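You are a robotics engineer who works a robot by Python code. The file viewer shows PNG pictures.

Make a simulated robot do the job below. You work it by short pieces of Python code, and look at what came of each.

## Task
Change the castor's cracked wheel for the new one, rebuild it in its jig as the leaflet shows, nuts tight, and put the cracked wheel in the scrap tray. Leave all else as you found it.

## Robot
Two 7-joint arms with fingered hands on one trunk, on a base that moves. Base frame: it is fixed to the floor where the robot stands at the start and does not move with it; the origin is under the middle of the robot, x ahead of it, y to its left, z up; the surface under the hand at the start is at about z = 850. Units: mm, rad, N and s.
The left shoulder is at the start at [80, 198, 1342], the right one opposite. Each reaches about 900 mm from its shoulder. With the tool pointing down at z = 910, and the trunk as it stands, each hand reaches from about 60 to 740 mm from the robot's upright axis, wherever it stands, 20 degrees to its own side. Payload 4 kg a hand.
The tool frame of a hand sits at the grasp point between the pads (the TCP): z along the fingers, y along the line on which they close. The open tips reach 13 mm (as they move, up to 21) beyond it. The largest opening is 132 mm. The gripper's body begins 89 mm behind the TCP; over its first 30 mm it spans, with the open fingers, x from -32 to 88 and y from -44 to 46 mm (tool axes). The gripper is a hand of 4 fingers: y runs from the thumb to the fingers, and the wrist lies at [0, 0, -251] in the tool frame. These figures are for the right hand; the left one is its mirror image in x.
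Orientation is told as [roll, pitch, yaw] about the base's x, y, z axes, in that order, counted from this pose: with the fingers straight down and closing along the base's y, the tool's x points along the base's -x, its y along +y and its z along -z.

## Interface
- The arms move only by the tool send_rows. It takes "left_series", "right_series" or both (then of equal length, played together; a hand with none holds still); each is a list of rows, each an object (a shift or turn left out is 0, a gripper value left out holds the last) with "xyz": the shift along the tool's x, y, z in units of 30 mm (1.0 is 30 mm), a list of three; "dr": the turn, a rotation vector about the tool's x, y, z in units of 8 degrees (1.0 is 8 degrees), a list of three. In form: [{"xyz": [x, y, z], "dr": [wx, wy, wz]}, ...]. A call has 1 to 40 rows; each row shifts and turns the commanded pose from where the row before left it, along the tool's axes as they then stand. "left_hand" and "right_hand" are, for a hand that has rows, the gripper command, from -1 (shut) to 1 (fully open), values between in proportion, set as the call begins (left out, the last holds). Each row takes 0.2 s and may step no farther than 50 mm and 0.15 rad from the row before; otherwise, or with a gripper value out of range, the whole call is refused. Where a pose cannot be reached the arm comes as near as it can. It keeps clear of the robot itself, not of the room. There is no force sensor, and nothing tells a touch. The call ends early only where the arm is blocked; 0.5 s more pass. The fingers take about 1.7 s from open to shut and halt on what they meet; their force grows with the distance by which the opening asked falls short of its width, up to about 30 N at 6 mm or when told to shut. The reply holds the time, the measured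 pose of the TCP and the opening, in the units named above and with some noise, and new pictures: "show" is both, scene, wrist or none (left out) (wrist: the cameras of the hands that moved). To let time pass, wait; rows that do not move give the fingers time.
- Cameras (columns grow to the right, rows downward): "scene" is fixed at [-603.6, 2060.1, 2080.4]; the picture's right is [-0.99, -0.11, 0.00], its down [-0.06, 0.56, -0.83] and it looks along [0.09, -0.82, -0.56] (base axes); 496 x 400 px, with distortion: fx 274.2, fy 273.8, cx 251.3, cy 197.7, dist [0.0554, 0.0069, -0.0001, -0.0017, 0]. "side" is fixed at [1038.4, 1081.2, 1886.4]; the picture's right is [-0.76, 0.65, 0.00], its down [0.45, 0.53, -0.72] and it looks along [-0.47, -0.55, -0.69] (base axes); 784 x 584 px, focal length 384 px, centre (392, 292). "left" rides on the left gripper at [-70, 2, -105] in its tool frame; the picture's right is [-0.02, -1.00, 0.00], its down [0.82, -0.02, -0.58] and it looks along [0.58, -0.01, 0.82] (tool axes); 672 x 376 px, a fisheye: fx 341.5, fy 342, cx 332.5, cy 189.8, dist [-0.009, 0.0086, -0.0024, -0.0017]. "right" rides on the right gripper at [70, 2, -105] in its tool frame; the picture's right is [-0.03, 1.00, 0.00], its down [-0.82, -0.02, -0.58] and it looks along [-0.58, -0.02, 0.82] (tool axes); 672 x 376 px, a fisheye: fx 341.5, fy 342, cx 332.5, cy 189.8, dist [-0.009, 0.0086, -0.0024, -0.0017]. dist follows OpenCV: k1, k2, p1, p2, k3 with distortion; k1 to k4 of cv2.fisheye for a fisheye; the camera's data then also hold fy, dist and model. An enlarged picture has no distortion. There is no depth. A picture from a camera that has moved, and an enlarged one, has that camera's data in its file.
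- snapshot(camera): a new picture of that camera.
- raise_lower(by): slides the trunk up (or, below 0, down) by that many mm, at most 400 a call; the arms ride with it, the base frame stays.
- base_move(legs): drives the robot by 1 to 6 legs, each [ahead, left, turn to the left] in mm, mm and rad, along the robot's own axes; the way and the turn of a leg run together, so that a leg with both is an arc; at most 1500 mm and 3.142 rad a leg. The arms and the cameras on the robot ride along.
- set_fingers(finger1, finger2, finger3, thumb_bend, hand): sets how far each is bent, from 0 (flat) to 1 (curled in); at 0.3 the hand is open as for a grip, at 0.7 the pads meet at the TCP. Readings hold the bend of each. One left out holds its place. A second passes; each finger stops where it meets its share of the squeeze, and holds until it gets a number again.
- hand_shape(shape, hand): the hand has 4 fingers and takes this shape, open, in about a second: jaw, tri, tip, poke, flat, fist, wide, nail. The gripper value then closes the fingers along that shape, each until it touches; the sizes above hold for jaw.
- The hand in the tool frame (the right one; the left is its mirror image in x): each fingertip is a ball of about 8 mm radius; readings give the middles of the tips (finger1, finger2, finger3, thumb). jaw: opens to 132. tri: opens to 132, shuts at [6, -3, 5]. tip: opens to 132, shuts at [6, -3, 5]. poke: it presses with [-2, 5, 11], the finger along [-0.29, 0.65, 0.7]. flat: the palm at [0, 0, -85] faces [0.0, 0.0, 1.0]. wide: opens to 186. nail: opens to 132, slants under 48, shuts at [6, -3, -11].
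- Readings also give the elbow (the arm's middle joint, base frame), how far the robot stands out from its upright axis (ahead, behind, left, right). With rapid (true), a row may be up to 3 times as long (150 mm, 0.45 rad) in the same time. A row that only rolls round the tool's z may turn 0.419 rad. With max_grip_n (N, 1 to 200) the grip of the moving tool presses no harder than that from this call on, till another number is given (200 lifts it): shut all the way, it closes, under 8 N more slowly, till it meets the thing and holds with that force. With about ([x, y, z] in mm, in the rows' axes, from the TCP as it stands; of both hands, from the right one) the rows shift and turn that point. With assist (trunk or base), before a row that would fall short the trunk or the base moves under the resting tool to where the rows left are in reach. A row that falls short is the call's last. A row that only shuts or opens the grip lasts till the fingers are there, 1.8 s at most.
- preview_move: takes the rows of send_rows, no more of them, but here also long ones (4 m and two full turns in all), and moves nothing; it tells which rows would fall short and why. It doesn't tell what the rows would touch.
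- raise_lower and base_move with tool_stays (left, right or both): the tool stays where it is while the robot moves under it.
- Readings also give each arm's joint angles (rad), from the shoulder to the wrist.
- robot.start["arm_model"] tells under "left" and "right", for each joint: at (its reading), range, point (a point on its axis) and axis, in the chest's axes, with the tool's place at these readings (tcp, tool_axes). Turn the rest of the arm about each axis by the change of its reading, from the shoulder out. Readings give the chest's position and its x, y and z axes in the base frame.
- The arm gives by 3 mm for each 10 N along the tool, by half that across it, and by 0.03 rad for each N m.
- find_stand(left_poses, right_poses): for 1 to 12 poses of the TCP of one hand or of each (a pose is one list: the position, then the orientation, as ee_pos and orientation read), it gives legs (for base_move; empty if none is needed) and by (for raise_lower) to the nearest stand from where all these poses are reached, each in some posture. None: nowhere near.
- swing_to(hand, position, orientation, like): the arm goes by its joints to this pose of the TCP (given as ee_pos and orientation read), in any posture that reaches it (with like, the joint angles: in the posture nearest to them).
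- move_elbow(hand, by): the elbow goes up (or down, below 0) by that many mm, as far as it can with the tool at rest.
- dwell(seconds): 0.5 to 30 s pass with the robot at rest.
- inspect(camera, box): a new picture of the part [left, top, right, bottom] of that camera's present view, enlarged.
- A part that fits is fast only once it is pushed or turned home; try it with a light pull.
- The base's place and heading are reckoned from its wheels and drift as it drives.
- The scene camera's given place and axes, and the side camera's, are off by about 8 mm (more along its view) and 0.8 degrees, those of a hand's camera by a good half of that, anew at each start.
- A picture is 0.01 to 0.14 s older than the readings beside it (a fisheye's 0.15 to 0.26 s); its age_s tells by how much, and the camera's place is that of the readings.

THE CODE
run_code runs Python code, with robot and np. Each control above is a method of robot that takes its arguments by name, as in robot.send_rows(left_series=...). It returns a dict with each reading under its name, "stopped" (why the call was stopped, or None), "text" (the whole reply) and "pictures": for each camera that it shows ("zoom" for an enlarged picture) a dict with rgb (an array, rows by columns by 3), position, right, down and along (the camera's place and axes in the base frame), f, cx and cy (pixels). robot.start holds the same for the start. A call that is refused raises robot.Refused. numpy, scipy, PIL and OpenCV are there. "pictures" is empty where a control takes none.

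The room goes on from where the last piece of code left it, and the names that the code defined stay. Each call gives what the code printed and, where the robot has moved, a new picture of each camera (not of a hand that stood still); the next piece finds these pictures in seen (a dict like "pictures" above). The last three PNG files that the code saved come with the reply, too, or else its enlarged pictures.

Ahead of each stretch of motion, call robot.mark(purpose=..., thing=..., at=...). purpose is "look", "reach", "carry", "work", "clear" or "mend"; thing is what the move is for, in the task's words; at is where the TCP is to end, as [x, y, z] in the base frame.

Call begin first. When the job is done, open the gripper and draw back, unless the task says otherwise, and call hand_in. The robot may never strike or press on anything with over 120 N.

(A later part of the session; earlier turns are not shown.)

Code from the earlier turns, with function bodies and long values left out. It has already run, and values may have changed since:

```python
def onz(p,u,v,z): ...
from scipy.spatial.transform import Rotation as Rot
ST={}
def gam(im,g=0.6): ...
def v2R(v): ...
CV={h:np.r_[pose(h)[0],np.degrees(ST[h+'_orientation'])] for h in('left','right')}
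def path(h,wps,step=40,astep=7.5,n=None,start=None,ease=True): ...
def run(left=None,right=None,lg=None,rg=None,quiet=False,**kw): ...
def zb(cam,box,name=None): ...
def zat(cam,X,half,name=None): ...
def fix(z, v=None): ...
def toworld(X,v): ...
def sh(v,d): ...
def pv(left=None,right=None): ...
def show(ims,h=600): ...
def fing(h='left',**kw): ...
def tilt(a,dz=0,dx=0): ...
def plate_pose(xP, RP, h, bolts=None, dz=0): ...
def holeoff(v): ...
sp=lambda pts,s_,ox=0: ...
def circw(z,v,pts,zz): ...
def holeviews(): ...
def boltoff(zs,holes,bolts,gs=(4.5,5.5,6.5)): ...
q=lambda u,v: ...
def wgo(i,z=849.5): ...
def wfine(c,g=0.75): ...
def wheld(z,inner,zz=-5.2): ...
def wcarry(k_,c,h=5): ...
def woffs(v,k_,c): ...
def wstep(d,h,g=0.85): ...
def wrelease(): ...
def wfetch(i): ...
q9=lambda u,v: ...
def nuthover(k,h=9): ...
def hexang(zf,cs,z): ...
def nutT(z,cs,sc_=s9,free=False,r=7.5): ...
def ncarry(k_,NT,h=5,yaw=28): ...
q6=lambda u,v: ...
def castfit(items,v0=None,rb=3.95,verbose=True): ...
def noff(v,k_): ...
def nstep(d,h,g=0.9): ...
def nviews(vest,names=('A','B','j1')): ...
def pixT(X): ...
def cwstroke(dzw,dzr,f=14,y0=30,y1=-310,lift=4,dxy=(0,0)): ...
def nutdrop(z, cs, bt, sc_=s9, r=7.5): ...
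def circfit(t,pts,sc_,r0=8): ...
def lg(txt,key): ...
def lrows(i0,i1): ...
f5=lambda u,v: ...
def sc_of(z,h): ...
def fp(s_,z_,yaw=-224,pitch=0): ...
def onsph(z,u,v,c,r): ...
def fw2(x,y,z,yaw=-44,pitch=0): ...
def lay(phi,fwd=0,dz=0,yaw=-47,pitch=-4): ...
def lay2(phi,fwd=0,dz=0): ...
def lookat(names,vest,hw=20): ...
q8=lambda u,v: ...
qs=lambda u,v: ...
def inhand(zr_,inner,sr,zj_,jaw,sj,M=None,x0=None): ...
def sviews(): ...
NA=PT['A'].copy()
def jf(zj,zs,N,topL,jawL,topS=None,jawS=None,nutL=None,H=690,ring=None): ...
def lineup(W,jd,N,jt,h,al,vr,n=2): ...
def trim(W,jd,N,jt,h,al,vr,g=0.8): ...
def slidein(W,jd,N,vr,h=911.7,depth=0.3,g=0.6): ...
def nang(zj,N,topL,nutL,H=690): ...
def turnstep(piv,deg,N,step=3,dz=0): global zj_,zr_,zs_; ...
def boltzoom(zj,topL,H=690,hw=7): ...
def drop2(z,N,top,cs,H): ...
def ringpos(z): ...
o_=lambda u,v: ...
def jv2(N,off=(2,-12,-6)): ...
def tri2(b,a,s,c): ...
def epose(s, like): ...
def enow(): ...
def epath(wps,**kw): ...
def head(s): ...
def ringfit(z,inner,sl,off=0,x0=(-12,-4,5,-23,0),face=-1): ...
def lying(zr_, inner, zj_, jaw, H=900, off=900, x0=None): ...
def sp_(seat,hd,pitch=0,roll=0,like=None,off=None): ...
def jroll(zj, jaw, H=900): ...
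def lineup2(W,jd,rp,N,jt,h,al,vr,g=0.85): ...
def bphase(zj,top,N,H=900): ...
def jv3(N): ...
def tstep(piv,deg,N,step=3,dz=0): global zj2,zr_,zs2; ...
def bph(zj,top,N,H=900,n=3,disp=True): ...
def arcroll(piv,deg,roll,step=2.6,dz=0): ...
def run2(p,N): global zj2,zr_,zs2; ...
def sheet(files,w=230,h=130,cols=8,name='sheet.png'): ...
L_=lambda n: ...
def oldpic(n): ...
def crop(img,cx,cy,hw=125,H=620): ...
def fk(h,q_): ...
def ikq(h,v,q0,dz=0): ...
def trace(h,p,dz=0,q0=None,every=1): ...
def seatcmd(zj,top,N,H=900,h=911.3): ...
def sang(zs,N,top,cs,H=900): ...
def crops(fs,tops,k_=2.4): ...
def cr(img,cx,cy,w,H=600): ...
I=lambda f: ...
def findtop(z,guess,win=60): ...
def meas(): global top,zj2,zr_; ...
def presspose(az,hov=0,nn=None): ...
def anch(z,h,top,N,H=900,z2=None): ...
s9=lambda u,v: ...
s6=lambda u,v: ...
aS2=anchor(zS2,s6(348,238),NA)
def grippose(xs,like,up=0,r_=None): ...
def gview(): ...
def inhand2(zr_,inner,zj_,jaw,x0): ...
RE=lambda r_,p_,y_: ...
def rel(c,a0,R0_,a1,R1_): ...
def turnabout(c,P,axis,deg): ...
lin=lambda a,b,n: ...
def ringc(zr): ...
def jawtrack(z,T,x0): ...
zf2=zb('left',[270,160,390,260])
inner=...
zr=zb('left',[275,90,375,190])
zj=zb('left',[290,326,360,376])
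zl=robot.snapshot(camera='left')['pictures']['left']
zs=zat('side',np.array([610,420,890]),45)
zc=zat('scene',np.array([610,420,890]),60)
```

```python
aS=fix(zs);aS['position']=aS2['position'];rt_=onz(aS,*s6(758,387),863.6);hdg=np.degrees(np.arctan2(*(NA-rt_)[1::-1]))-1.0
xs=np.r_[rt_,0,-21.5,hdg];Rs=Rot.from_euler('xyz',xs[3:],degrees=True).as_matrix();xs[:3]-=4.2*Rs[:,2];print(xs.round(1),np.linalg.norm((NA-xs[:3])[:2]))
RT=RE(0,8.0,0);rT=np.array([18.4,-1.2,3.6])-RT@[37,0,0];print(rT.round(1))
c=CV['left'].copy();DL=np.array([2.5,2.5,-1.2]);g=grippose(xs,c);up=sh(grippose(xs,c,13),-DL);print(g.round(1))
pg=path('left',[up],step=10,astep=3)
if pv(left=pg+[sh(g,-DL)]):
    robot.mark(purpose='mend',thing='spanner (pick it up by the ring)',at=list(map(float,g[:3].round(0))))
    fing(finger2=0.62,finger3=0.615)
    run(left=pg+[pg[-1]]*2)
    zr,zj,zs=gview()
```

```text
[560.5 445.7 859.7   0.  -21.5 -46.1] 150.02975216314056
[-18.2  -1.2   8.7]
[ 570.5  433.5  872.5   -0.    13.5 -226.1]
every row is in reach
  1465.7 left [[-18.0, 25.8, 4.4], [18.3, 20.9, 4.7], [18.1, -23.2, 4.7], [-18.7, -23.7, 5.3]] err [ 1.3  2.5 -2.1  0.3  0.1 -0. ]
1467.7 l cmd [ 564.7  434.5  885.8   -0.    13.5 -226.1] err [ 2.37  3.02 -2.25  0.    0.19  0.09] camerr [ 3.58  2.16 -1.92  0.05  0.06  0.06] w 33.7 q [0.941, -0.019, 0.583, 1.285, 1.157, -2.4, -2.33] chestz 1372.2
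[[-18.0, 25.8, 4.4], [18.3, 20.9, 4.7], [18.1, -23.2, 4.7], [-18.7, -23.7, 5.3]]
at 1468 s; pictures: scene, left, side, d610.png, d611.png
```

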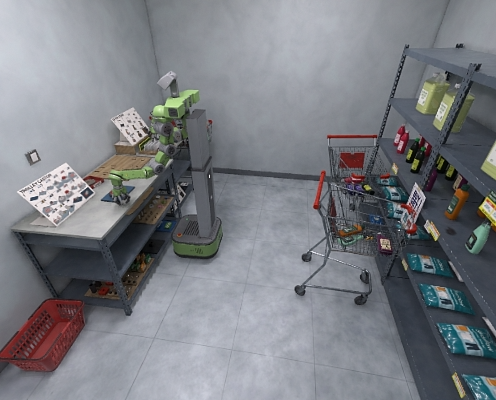

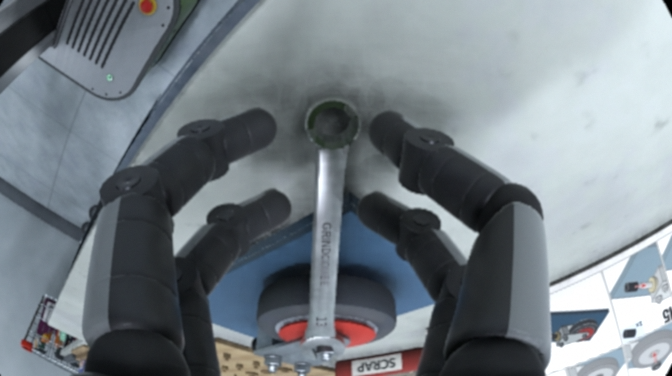

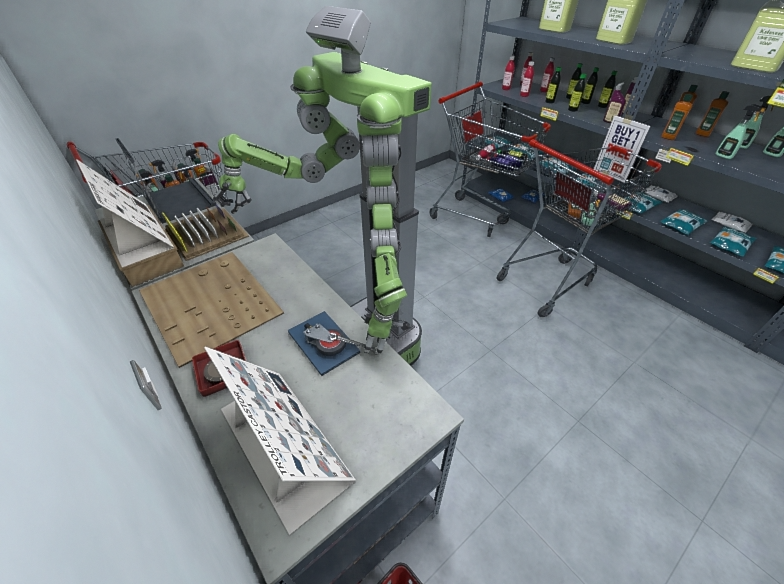

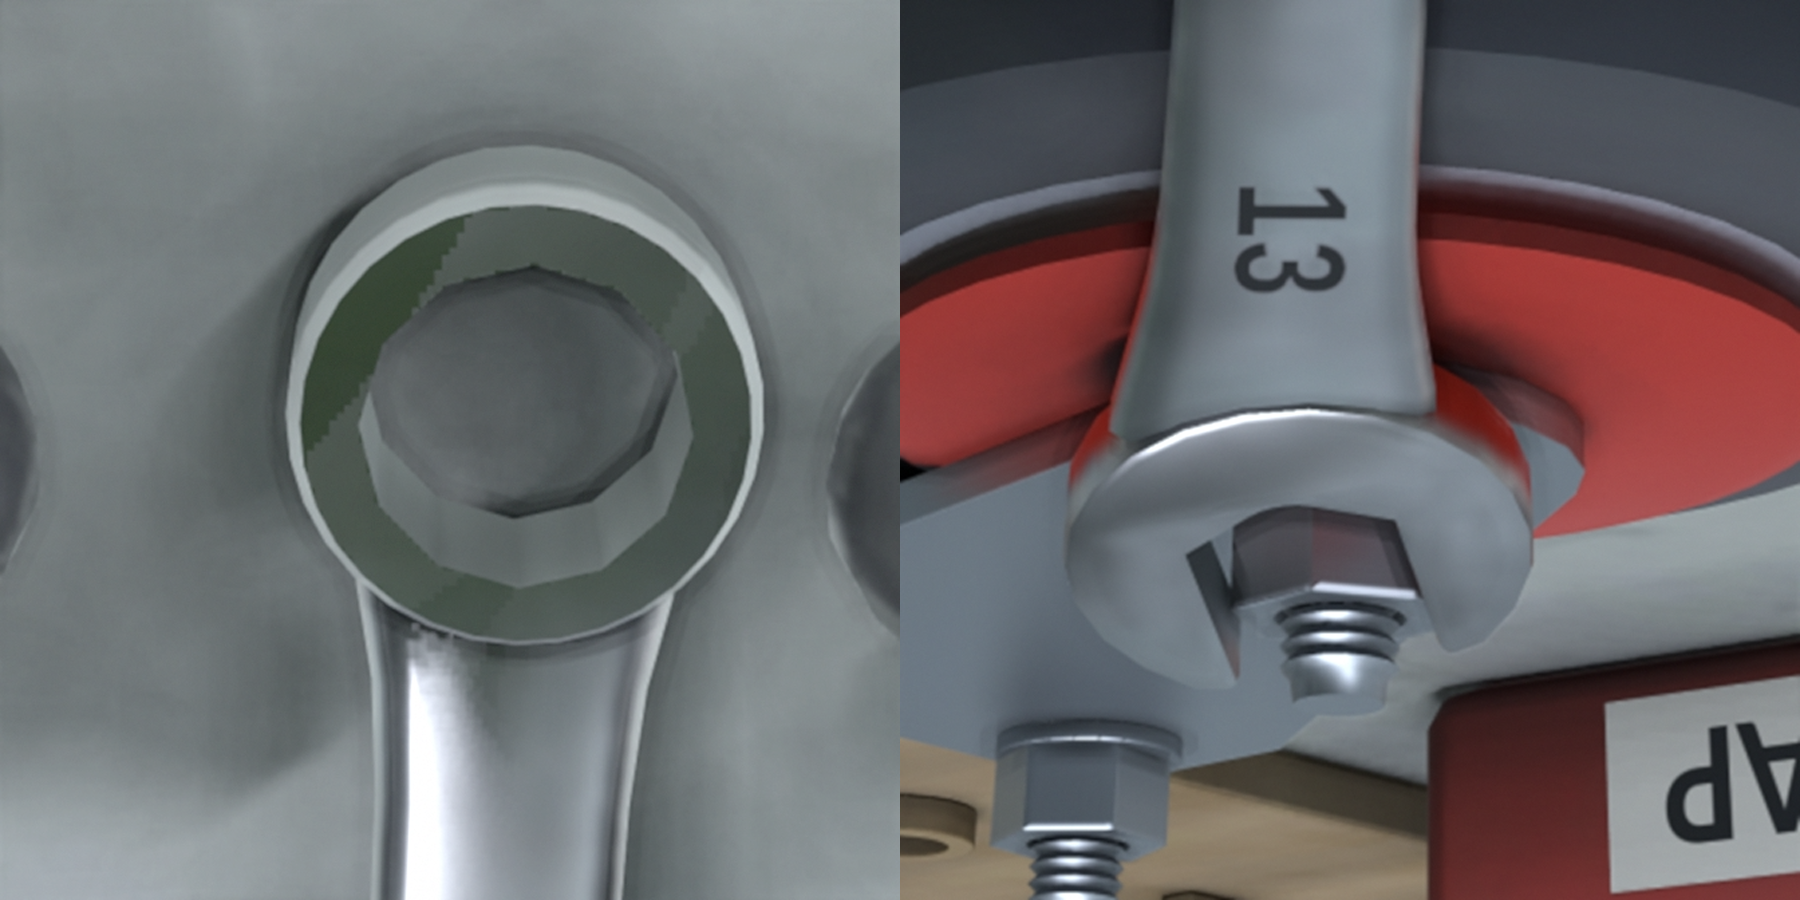

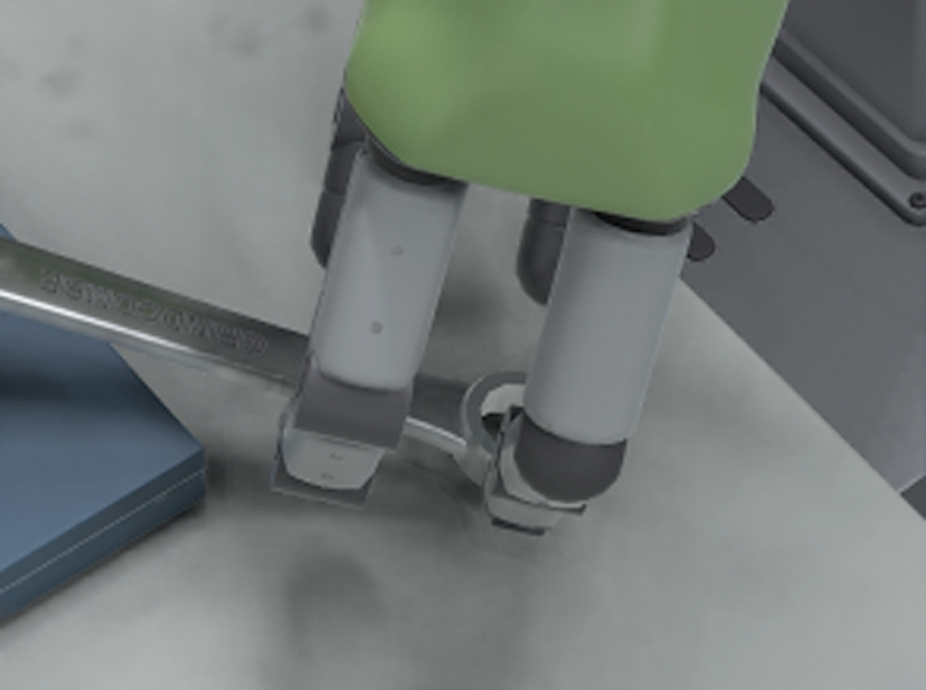

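```python
inner=[(534,266),(615,291),(674,352),(693,434),(667,514),(603,570),(519,587),(437,565),(379,507),(360,426),(384,346),(449,287)]
a_,R_=inhand2(zr,inner,zj,{'cA':(286,555),'cB':(495,521),'tipA':(337,683),'tipB':(552,650)},[-18,-4,20,0,8,1])
c=CV['left'].copy();RT=RE(0,7.6,0);rT=np.array([18.4,-1.2,3.5])-RT@[37,0,0];gc=rel(c,a_,R_,rT,RT);print(gc.round(1),'rear tips z',(toworld([-18,0,5.5],gc)+DL)[2].round(1))
p=[c+(gc-c)*t for t in (0.3,0.65,0.9,1.0)];upv=-v2R(gc)[:,2];p2=[sh(gc,upv*d) for d in (2,5,8,10)]
if pv(left=p+p2):
    run(left=p+[p[-1]]*2)
    zr0,zj0=sviews();print(ringc(zr0))
    fing(finger2=0.703,finger3=0.684)
    run(left=p2+[p2[-1]]*2)
    zr,zj=sviews();show([gam(zr0['rgb'],0.75),zj0['rgb']],500);show([gam(zr['rgb'],0.75),zj['rgb']],900);print(ringc(zr),ST['left_fingertips'])
```

```text
ring mid [-15.74  -3.82  18.28] roll,pitch,yaw [-1.93  5.68  1.5 ] handle@front [21.1 -2.9 14.6] res 1.7
[ 570.   432.4  876.2    1.5   11.6 -227.9] rear tips z 866.0
every row is in reach
1469.0 l cmd [ 570.   432.4  876.2    1.5   11.6 -227.9] err [ 2.71  4.   -1.83  0.21  0.45  0.05] camerr [ 2.46  3.42 -2.72  0.2   0.34  0.15] w 33.7 q [0.909, 0.023, 0.55, 1.243, 1.115, -2.389, -2.351] chestz 1372.2
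(898, 276, 0.97)
  1470.3 left [[-18.0, 25.8, 4.4], [18.3, 12.1, 6.7], [18.3, -13.8, 6.3], [-18.7, -23.7, 5.3]] err [ 2.6  4.1 -1.5  0.1  0.5  0. ]
1471.6 l cmd [ 568.8  434.1  886.     1.5   11.6 -227.9] err [ 1.87  2.23 -1.52  0.1   0.45  0.16] camerr [ 3.16  4.21 -2.16  0.15  0.38  0.29] w 33.7 q [0.913, 0.01, 0.588, 1.243, 1.148, -2.435, -2.316] chestz 1372.2
(897, 271, 0.985) [[-18.0, 25.8, 4.4], [18.2, 11.1, 7.5], [17.2, -12.4, 6.8], [-18.7, -23.7, 5.3]]
at 1472 s; pictures: scene, left, side, d612.png, d613.png
```

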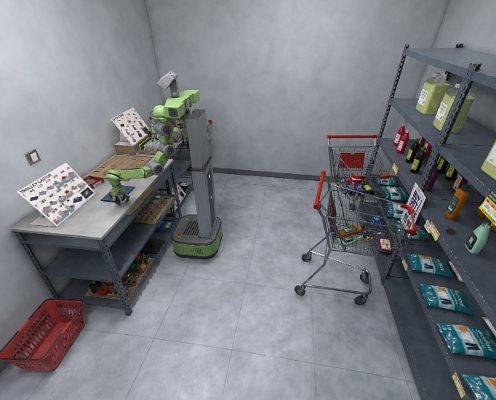

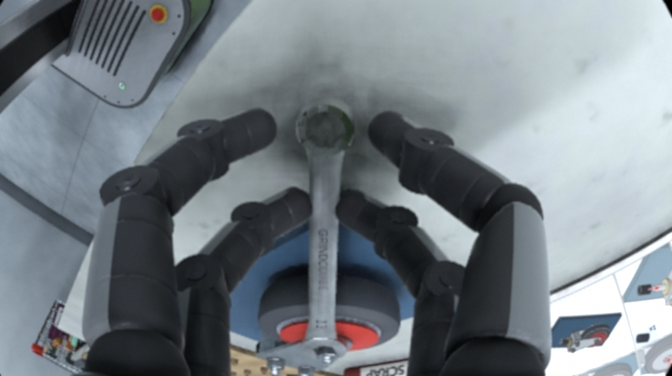

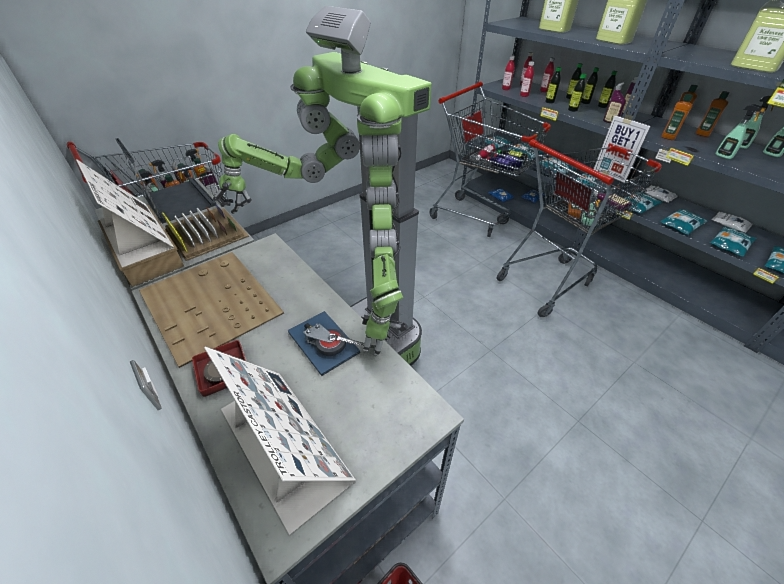

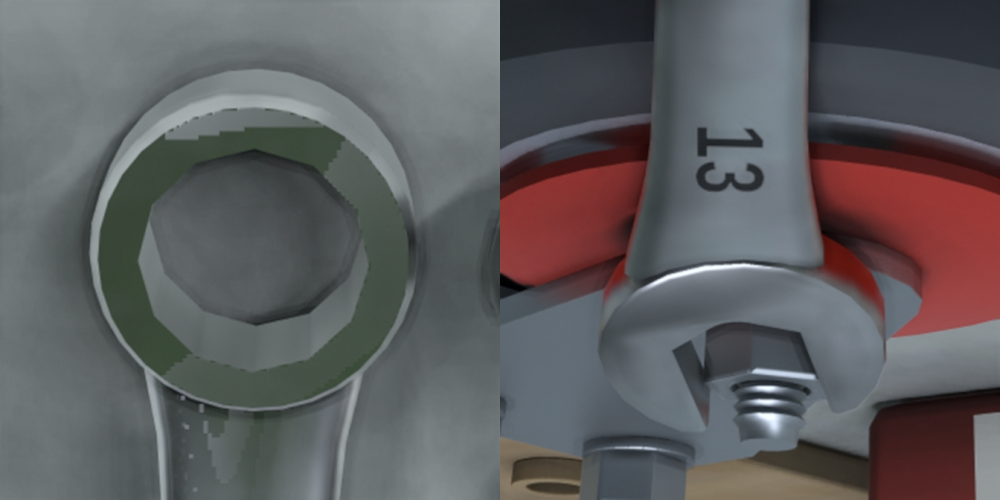

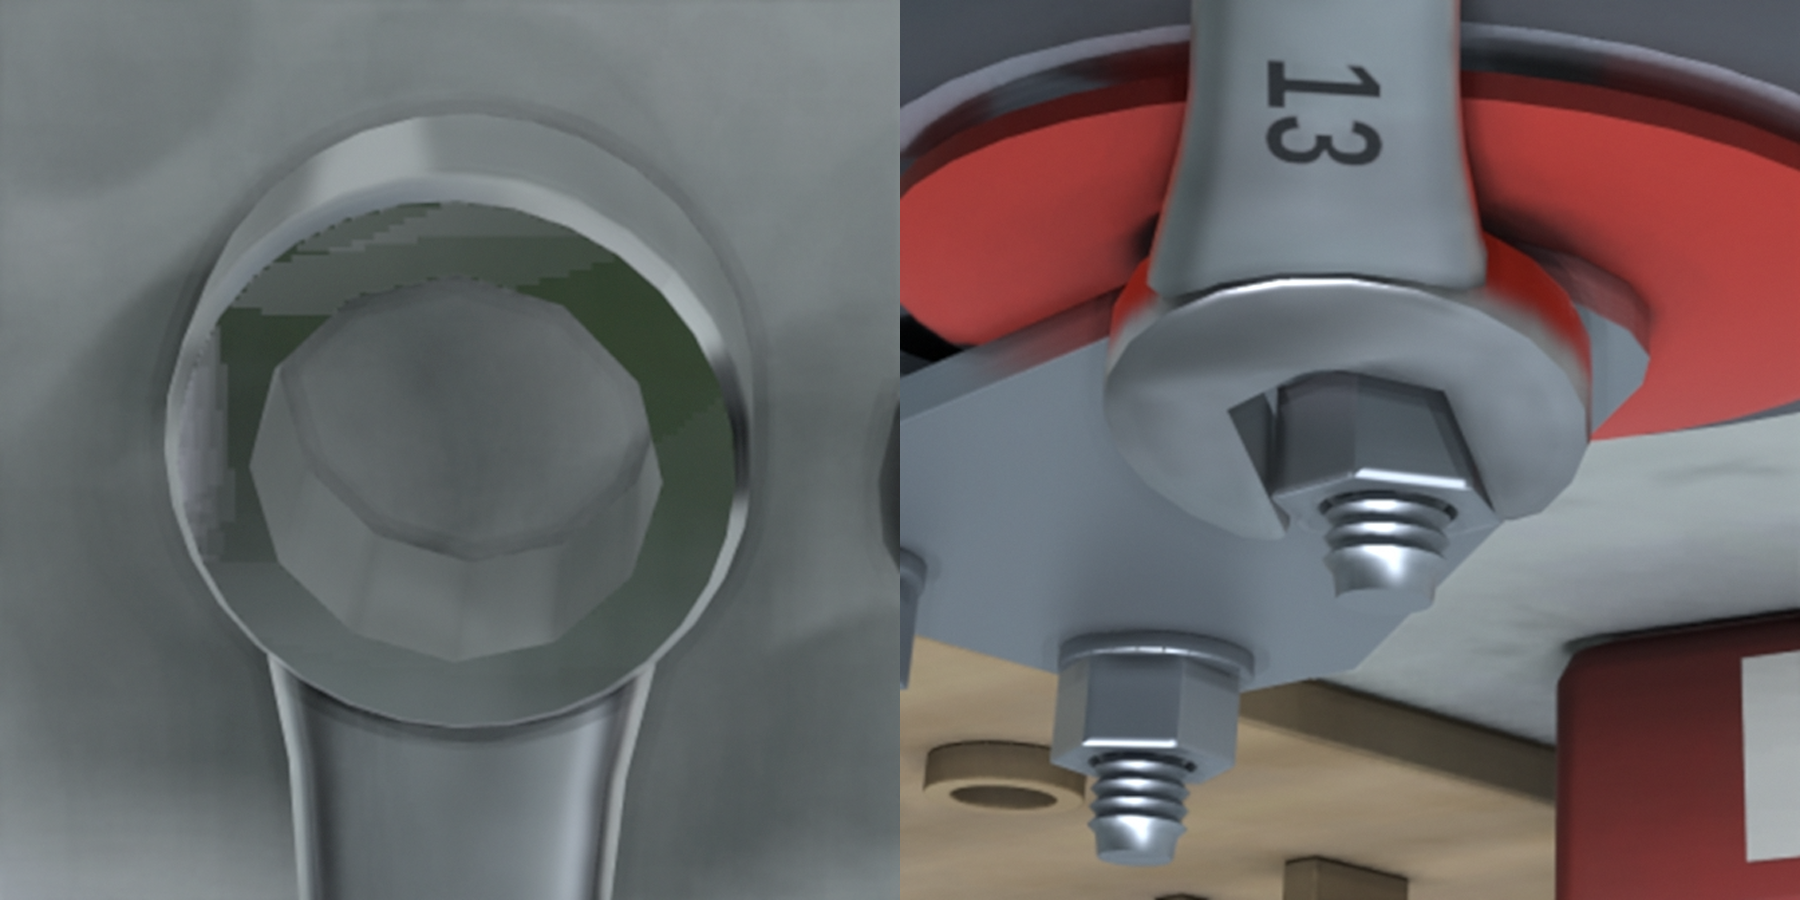

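```python
inner=[(455,275),(562,303),(638,381),(662,483),(634,577),(559,639),(456,661),(353,632),(277,563),(249,466),(274,371),(349,300)]
a_,R_=inhand2(zr,inner,zj,{'cA':(327,410),'cB':(545,391),'tipA':(382,536),'tipB':(603,519)},[-18,-1,8,3,2,1])
e_=Rot.from_matrix(R_).as_euler('xyz',degrees=True);hp=a_+R_@[37,0,0];ro=(e_[0]%360)-180
pit=np.degrees(np.arcsin((4.7-hp[2])/37));Rc_=RE(ro,pit,e_[2]);ac=hp-Rc_@[37,0,0];c=CV['left'].copy();c3=rel(c,a_,R_,ac,Rc_);print(hp.round(1),pit.round(1),c3.round(1))
if pv(left=[c3]):
    run(left=lin(c,c3,3)+[c3]*2)
    zr1,zj1=sviews();rc=ringc(zr1);print(rc)
    if rc[2]>=1 and abs(rc[0]-905)<25: fing(finger1=0.675,thumb_bend=0.655)
    zr,zj=sviews();show([gam(zr1['rgb'],0.75),zj1['rgb']],500);show([gam(zr['rgb'],0.75),zj['rgb']],900);print(ringc(zr),ST['left_fingertips'])
```

```text
ring mid [-18.59  -1.16   8.03] roll,pitch,yaw [2.12 2.24 0.06] handle@front [18.4 -1.1  6.6] res 1.7
[18.4 -1.1  6.6] -2.9 [ 568.7  434.2  884.3    1.5   16.7 -227.7]
every row is in reach
1472.8 l cmd [ 568.7  434.2  884.3    1.5   16.7 -227.7] err [ 1.01  3.54 -1.87  0.17  0.4   0.14] camerr [ 2.93  3.92 -3.43  0.2   0.21  0.07] w 33.7 q [0.962, 0.024, 0.581, 1.204, 1.232, -2.431, -2.349] chestz 1372.2
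(890, 293, 0.97)
(890, 293, 0.97) [[-18.0, 25.8, 4.4], [17.6, 12.0, 6.8], [17.2, -12.4, 6.8], [-18.7, -23.7, 5.3]]
at 1473 s; pictures: scene, left, side, d614.png, d615.png
```

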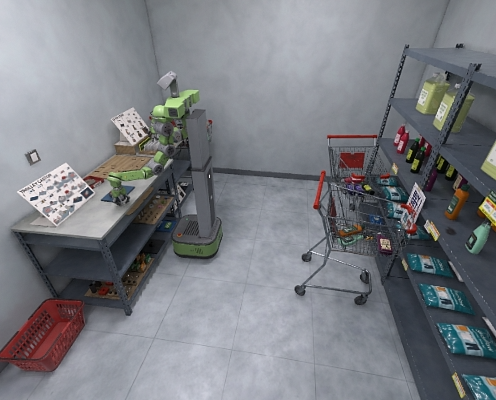

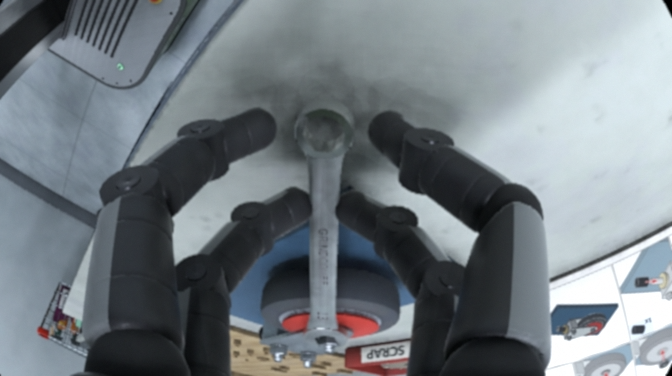

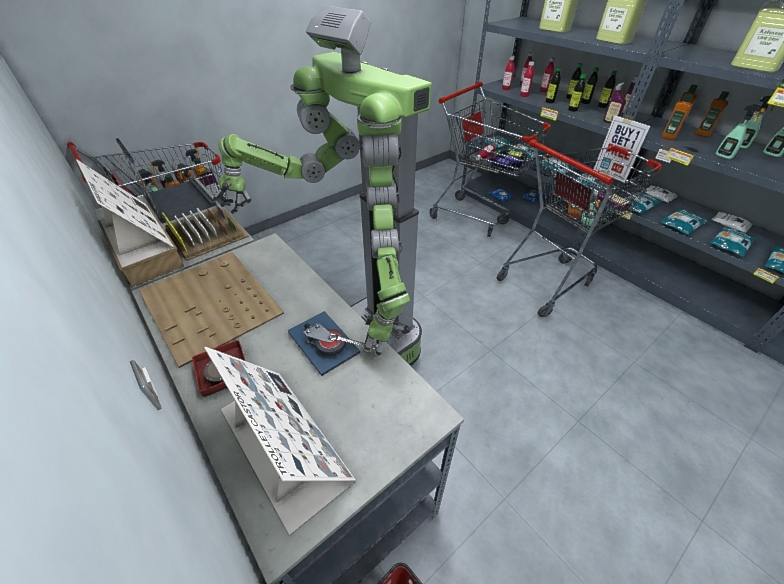

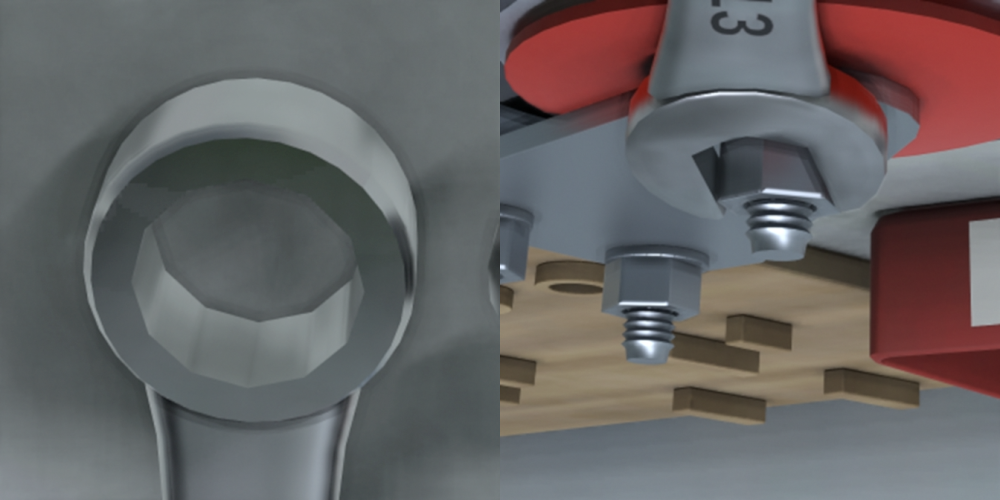

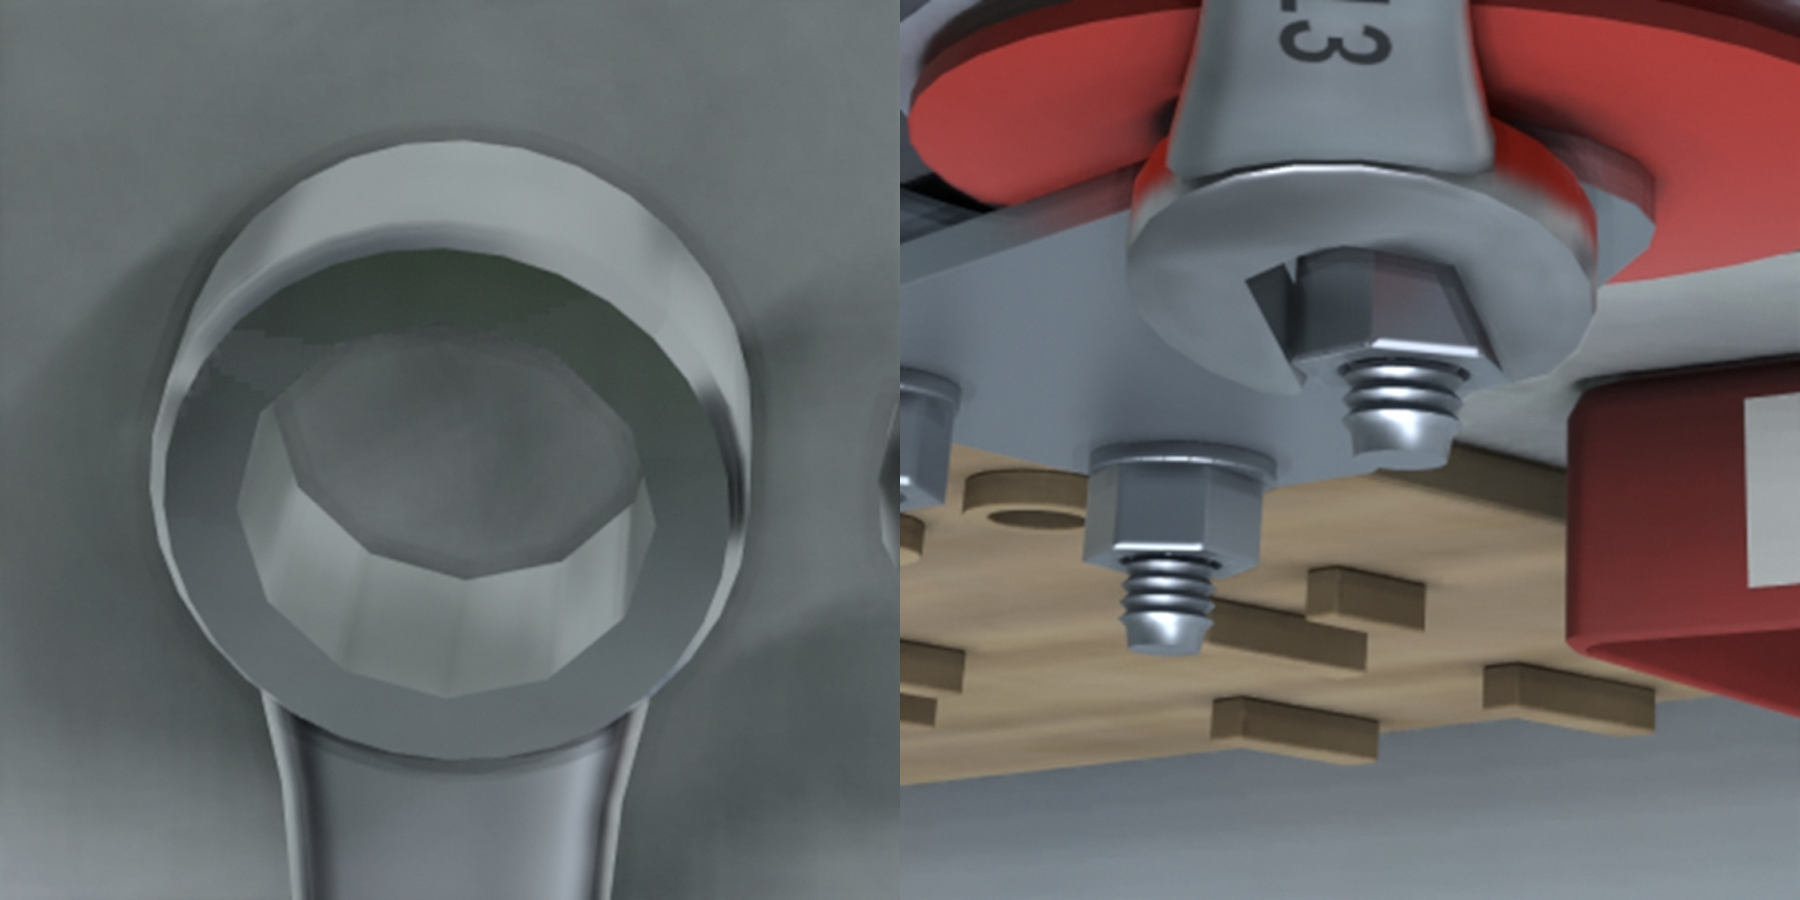

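```python
inner=[(449,325),(557,353),(631,426),(656,522),(625,614),(549,674),(444,698),(340,669),(266,602),(237,510),(264,417),(341,349)]
a_,R_=inhand2(zr,inner,zj,{'cA':(345,281),'cB':(557,266),'tipA':(401,390),'tipB':(610,381)},[-18,-1,6,3,-2,0])
e_=Rot.from_matrix(R_).as_euler('xyz',degrees=True);hp=a_+R_@[37,0,0];ro=(e_[0]%360)-180
pit=np.degrees(np.arcsin((4.4-hp[2])/37));Rc_=RE(ro,pit,e_[2]);ac=hp-Rc_@[37,0,0];c=CV['left'].copy();c3=rel(c,a_,R_,ac,Rc_);print(hp.round(1),pit.round(1),c3.round(1))
if hp[2]<9 and pv(left=[c3]):
    if abs(c3[4]-c[4])>0.7: run(left=lin(c,c3,2)+[c3]*2)
    fing(finger1=0.675,thumb_bend=0.655)
    zr1,zj1=sviews();rc=ringc(zr1);print(rc)
    c=CV['left'].copy();a2=ac+[0,0,0.8];Ra=RE(ro,pit+0.3,e_[2]);Rb=RE(ro,3.2,e_[2]);c4=rel(c,a2,Ra,a2,Rb);print(c4.round(1))
    if ST['left_fingertips'][0][1]-ST['left_fingertips'][3][1]>30.3 and 265<rc[1]<318:
        fing(finger2=0.637,finger3=0.627)
        run(left=lin(c,c4,3)+[c4]*2)
        fing(finger2=0.70,finger3=0.686)
    zr,zj=sviews();show([gam(zr1['rgb'],0.75),zj1['rgb']],500);show([gam(zr['rgb'],0.75),zj['rgb']],900);print(ringc(zr),ST['left_fingertips'])
```

```text
ring mid [-17.98  -0.76   6.35] roll,pitch,yaw [ 0.41 -1.7  -0.32] handle@front [19.  -1.   7.4] res 2.1
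[19.  -1.   7.4] -4.7 [ 568.6  434.2  883.2    1.6   19.8 -227.6]
every row is in reach
1473.6 l cmd [ 568.6  434.2  883.2    1.6   19.8 -227.6] err [ 2.37  2.91 -2.4   0.39  0.24 -0.01] camerr [ 4.07  3.2  -2.4   0.36  0.21  0.1 ] w 33.7 q [0.988, 0.037, 0.574, 1.182, 1.278, -2.426, -2.37] chestz 1372.2
  1474.5 left [[-18.5, 15.9, 5.1], [17.6, 12.0, 6.8], [17.2, -12.4, 6.8], [-18.1, -15.8, 6.3]] err [ 2.2  2.7 -2.6  0.2  0.1 -0.1]
(871, 259, 1.015)
[ 569.5  433.2  881.1    1.5   12.1 -227.9]
(871, 259, 1.015) [[-18.5, 15.9, 5.1], [17.6, 12.0, 6.8], [17.2, -12.4, 6.8], [-18.1, -15.8, 6.3]]
at 1475 s; pictures: scene, left, side, d616.png, d617.png
```

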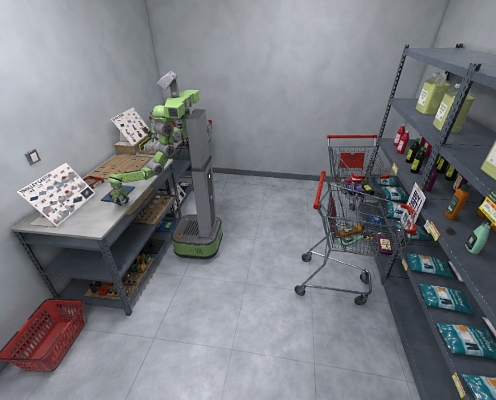

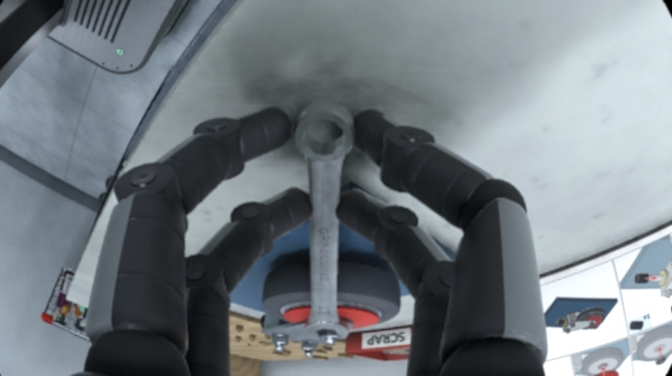

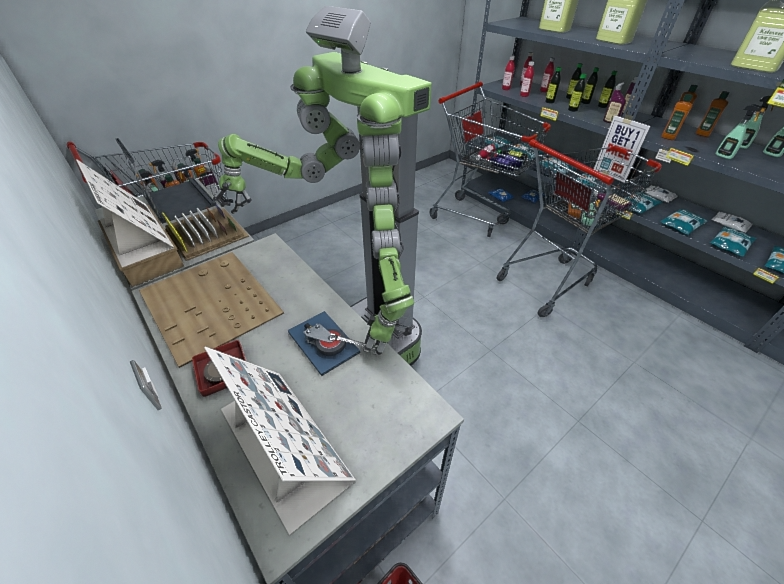

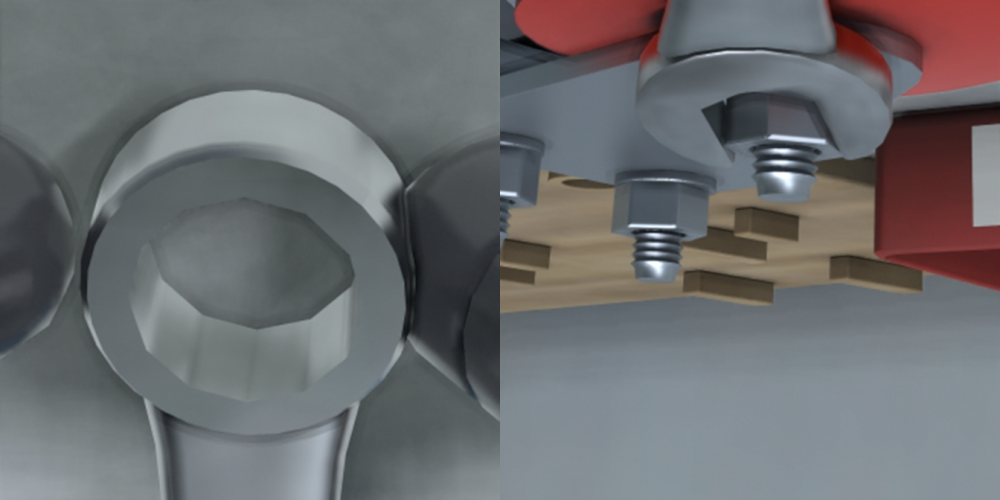

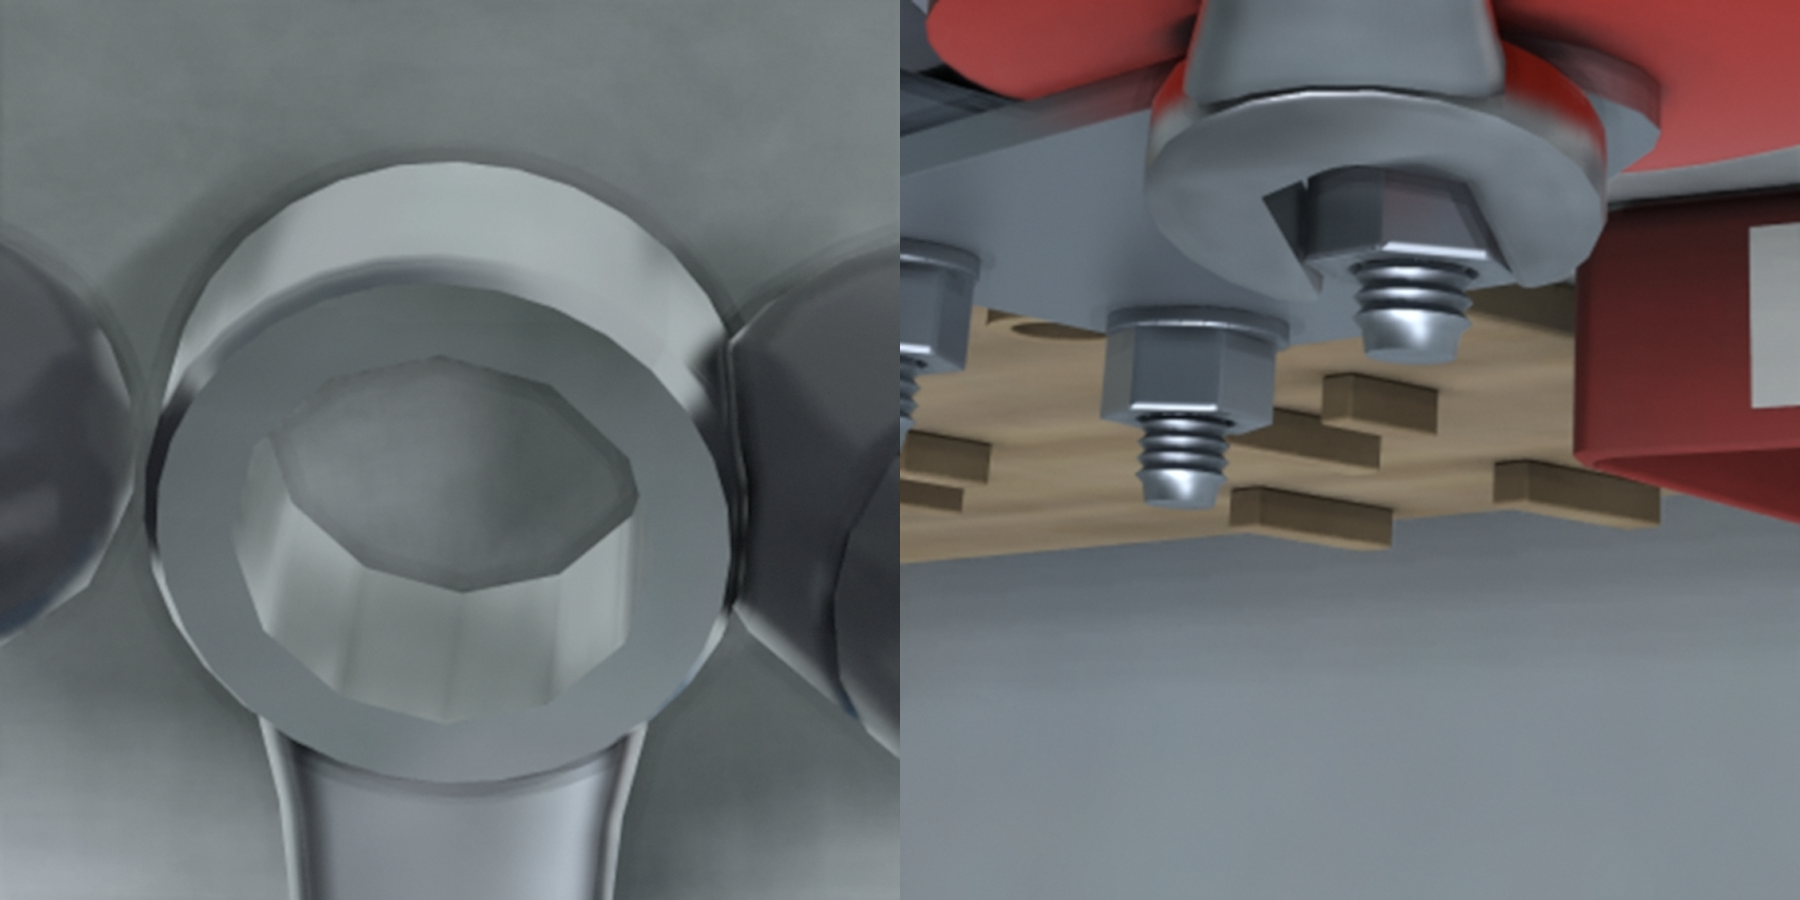

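```python
fing(finger1=0.682)
run(left=[CV['left']]*2,quiet=True)
zr,zj=sviews();show([gam(zr['rgb'],0.75),zj['rgb']],900);print(ST['left_fingertips'],ST['left_bend'])
```

```text
1475.8 left [[-18.9, 15.5, 5.7], [18.1, 12.1, 6.5], [18.2, -13.8, 6.2], [-18.4, -17.1, 4.4]] err [ 2.2  2.8 -2.5  0.3  0.2  0. ]
[[-18.2, 14.1, 5.5], [17.4, 10.6, 6.2], [18.2, -13.8, 6.2], [-18.4, -17.1, 4.4]] [0.66, 0.68, 0.66, 0.63]
at 1476 s; pictures: scene, side, d618.png
```

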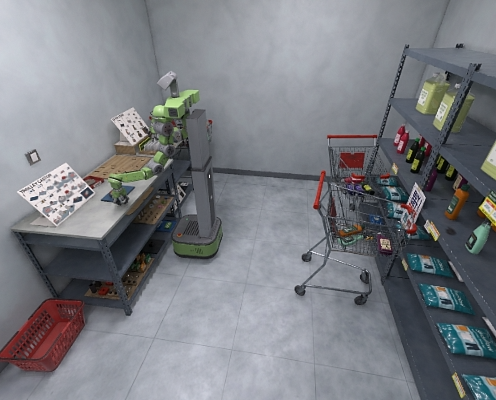

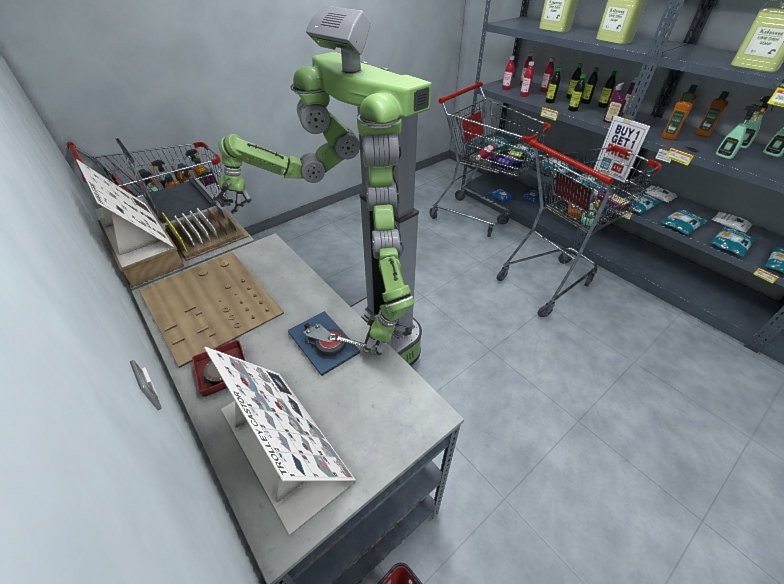

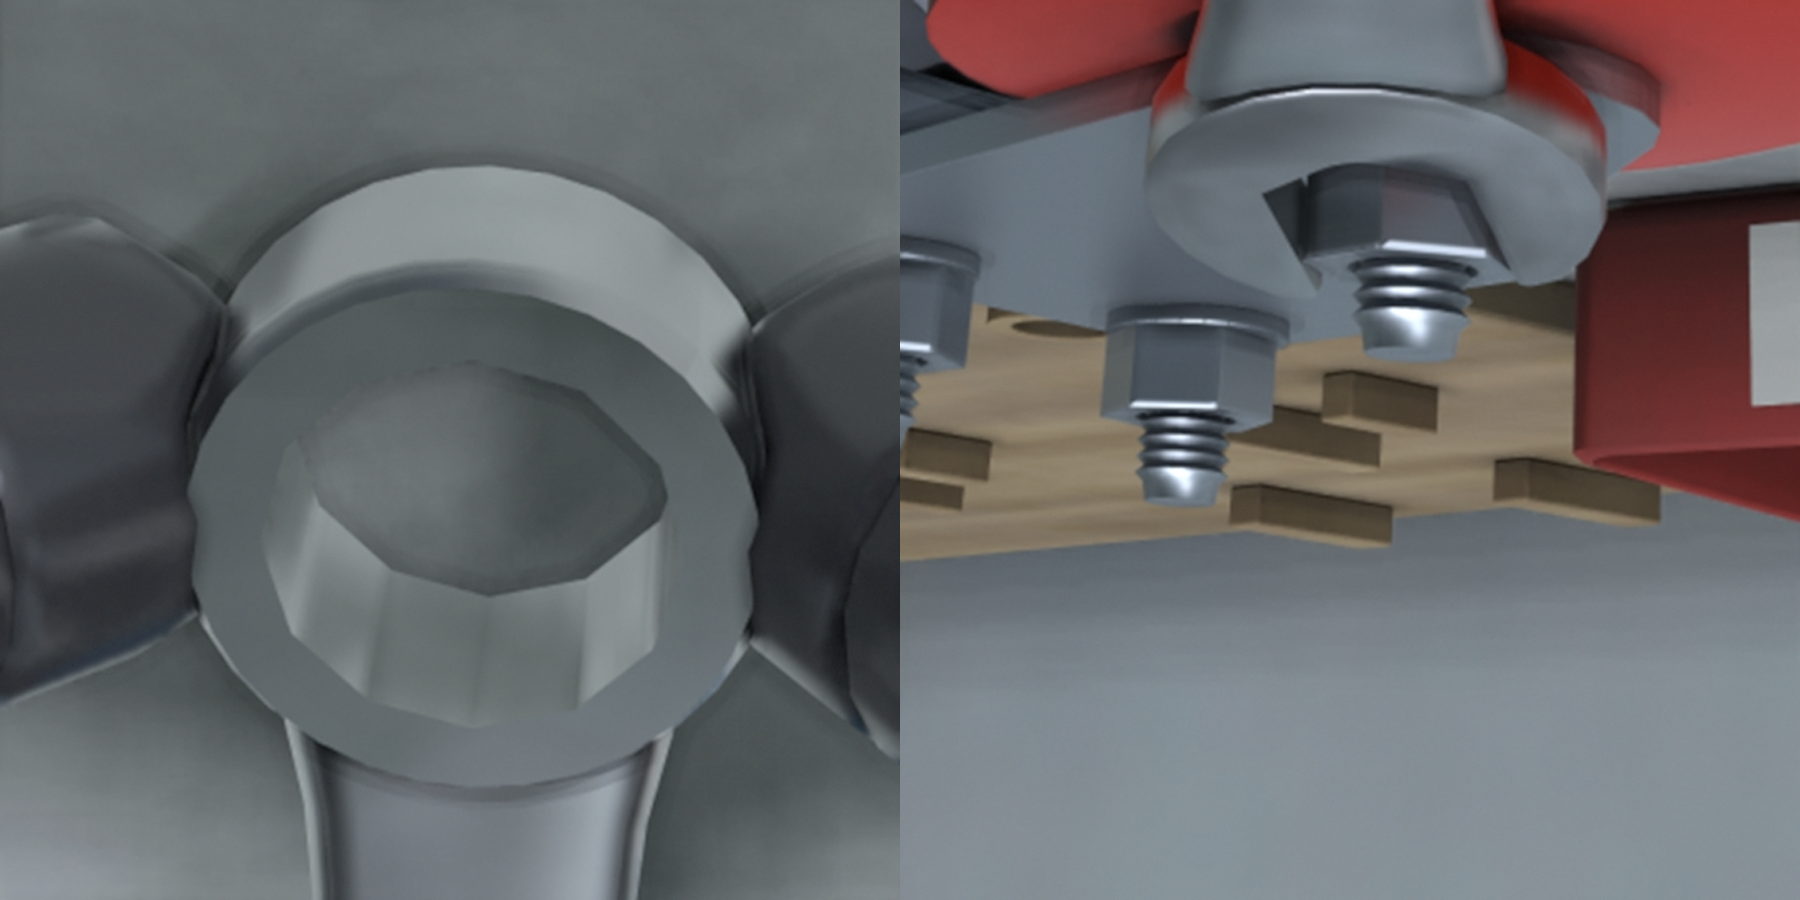

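```python
inner=[(472,360),(582,389),(660,462),(685,556),(654,645),(578,708),(472,727),(366,700),(291,632),(261,540),(288,448),(365,382)]
a_,R_=inhand2(zr,inner,zj,{'cA':(364,193),'cB':(565,181),'tipA':(415,292),'tipB':(617,283)},[-18,-1,5,3,-4,0])
e_=Rot.from_matrix(R_).as_euler('xyz',degrees=True);ro=(e_[0]%360)-180
pit=np.degrees(np.arcsin((a_[2]-3.0)/37));Rb=RE(ro,pit,e_[2]);c=CV['left'].copy();c4=rel(c,a_,R_,a_,Rb);print(pit,c4.round(1))
if pv(left=[c4]):
    fing(finger2=0.637,finger3=0.627)
    run(left=lin(c,c4,4)+[c4]*2)
    fing(finger2=0.70,finger3=0.686);run(left=[CV['left']]*2,quiet=True)
    zr,zj=sviews();show([gam(zr['rgb'],0.75),zj['rgb']],900);print(ringc(zr),ST['left_fingertips'])
```

```text
ring mid [-18.3   -1.86   3.6 ] roll,pitch,yaw [ 2.06 -4.91 -0.21] handle@front [18.6 -2.   6.8] res 2.4
0.9368211757642332 [ 569.2  433.5  881.5    1.5   13.9 -227.8]
every row is in reach
  1477.2 left [[-18.0, 14.1, 6.3], [18.0, 17.7, 5.9], [17.8, -19.6, 6.0], [-18.4, -17.1, 4.4]] err [ 2.2  2.8 -2.5  0.3  0.2 -0. ]
1478.5 l cmd [ 569.2  433.5  881.5    1.5   13.9 -227.8] err [ 1.91  3.71 -1.62  0.24  0.07  0.04] camerr [ 3.07  3.95 -1.6   0.2   0.02  0.18] w 15.7 q [0.93, 0.019, 0.572, 1.227, 1.164, -2.412, -2.346] chestz 1372.2
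  1479.4 left [[-18.3, 13.4, 5.7], [18.3, 11.2, 6.0], [18.7, -14.0, 6.9], [-18.4, -17.1, 4.4]] err [ 1.8  3.7 -1.7  0.2  0.1  0. ]
(905, 304, 0.985) [[-18.2, 12.5, 5.9], [18.9, 10.2, 6.4], [18.2, -13.1, 5.6], [-18.4, -17.1, 4.4]]
at 1480 s; pictures: scene, left, side, d619.png
```

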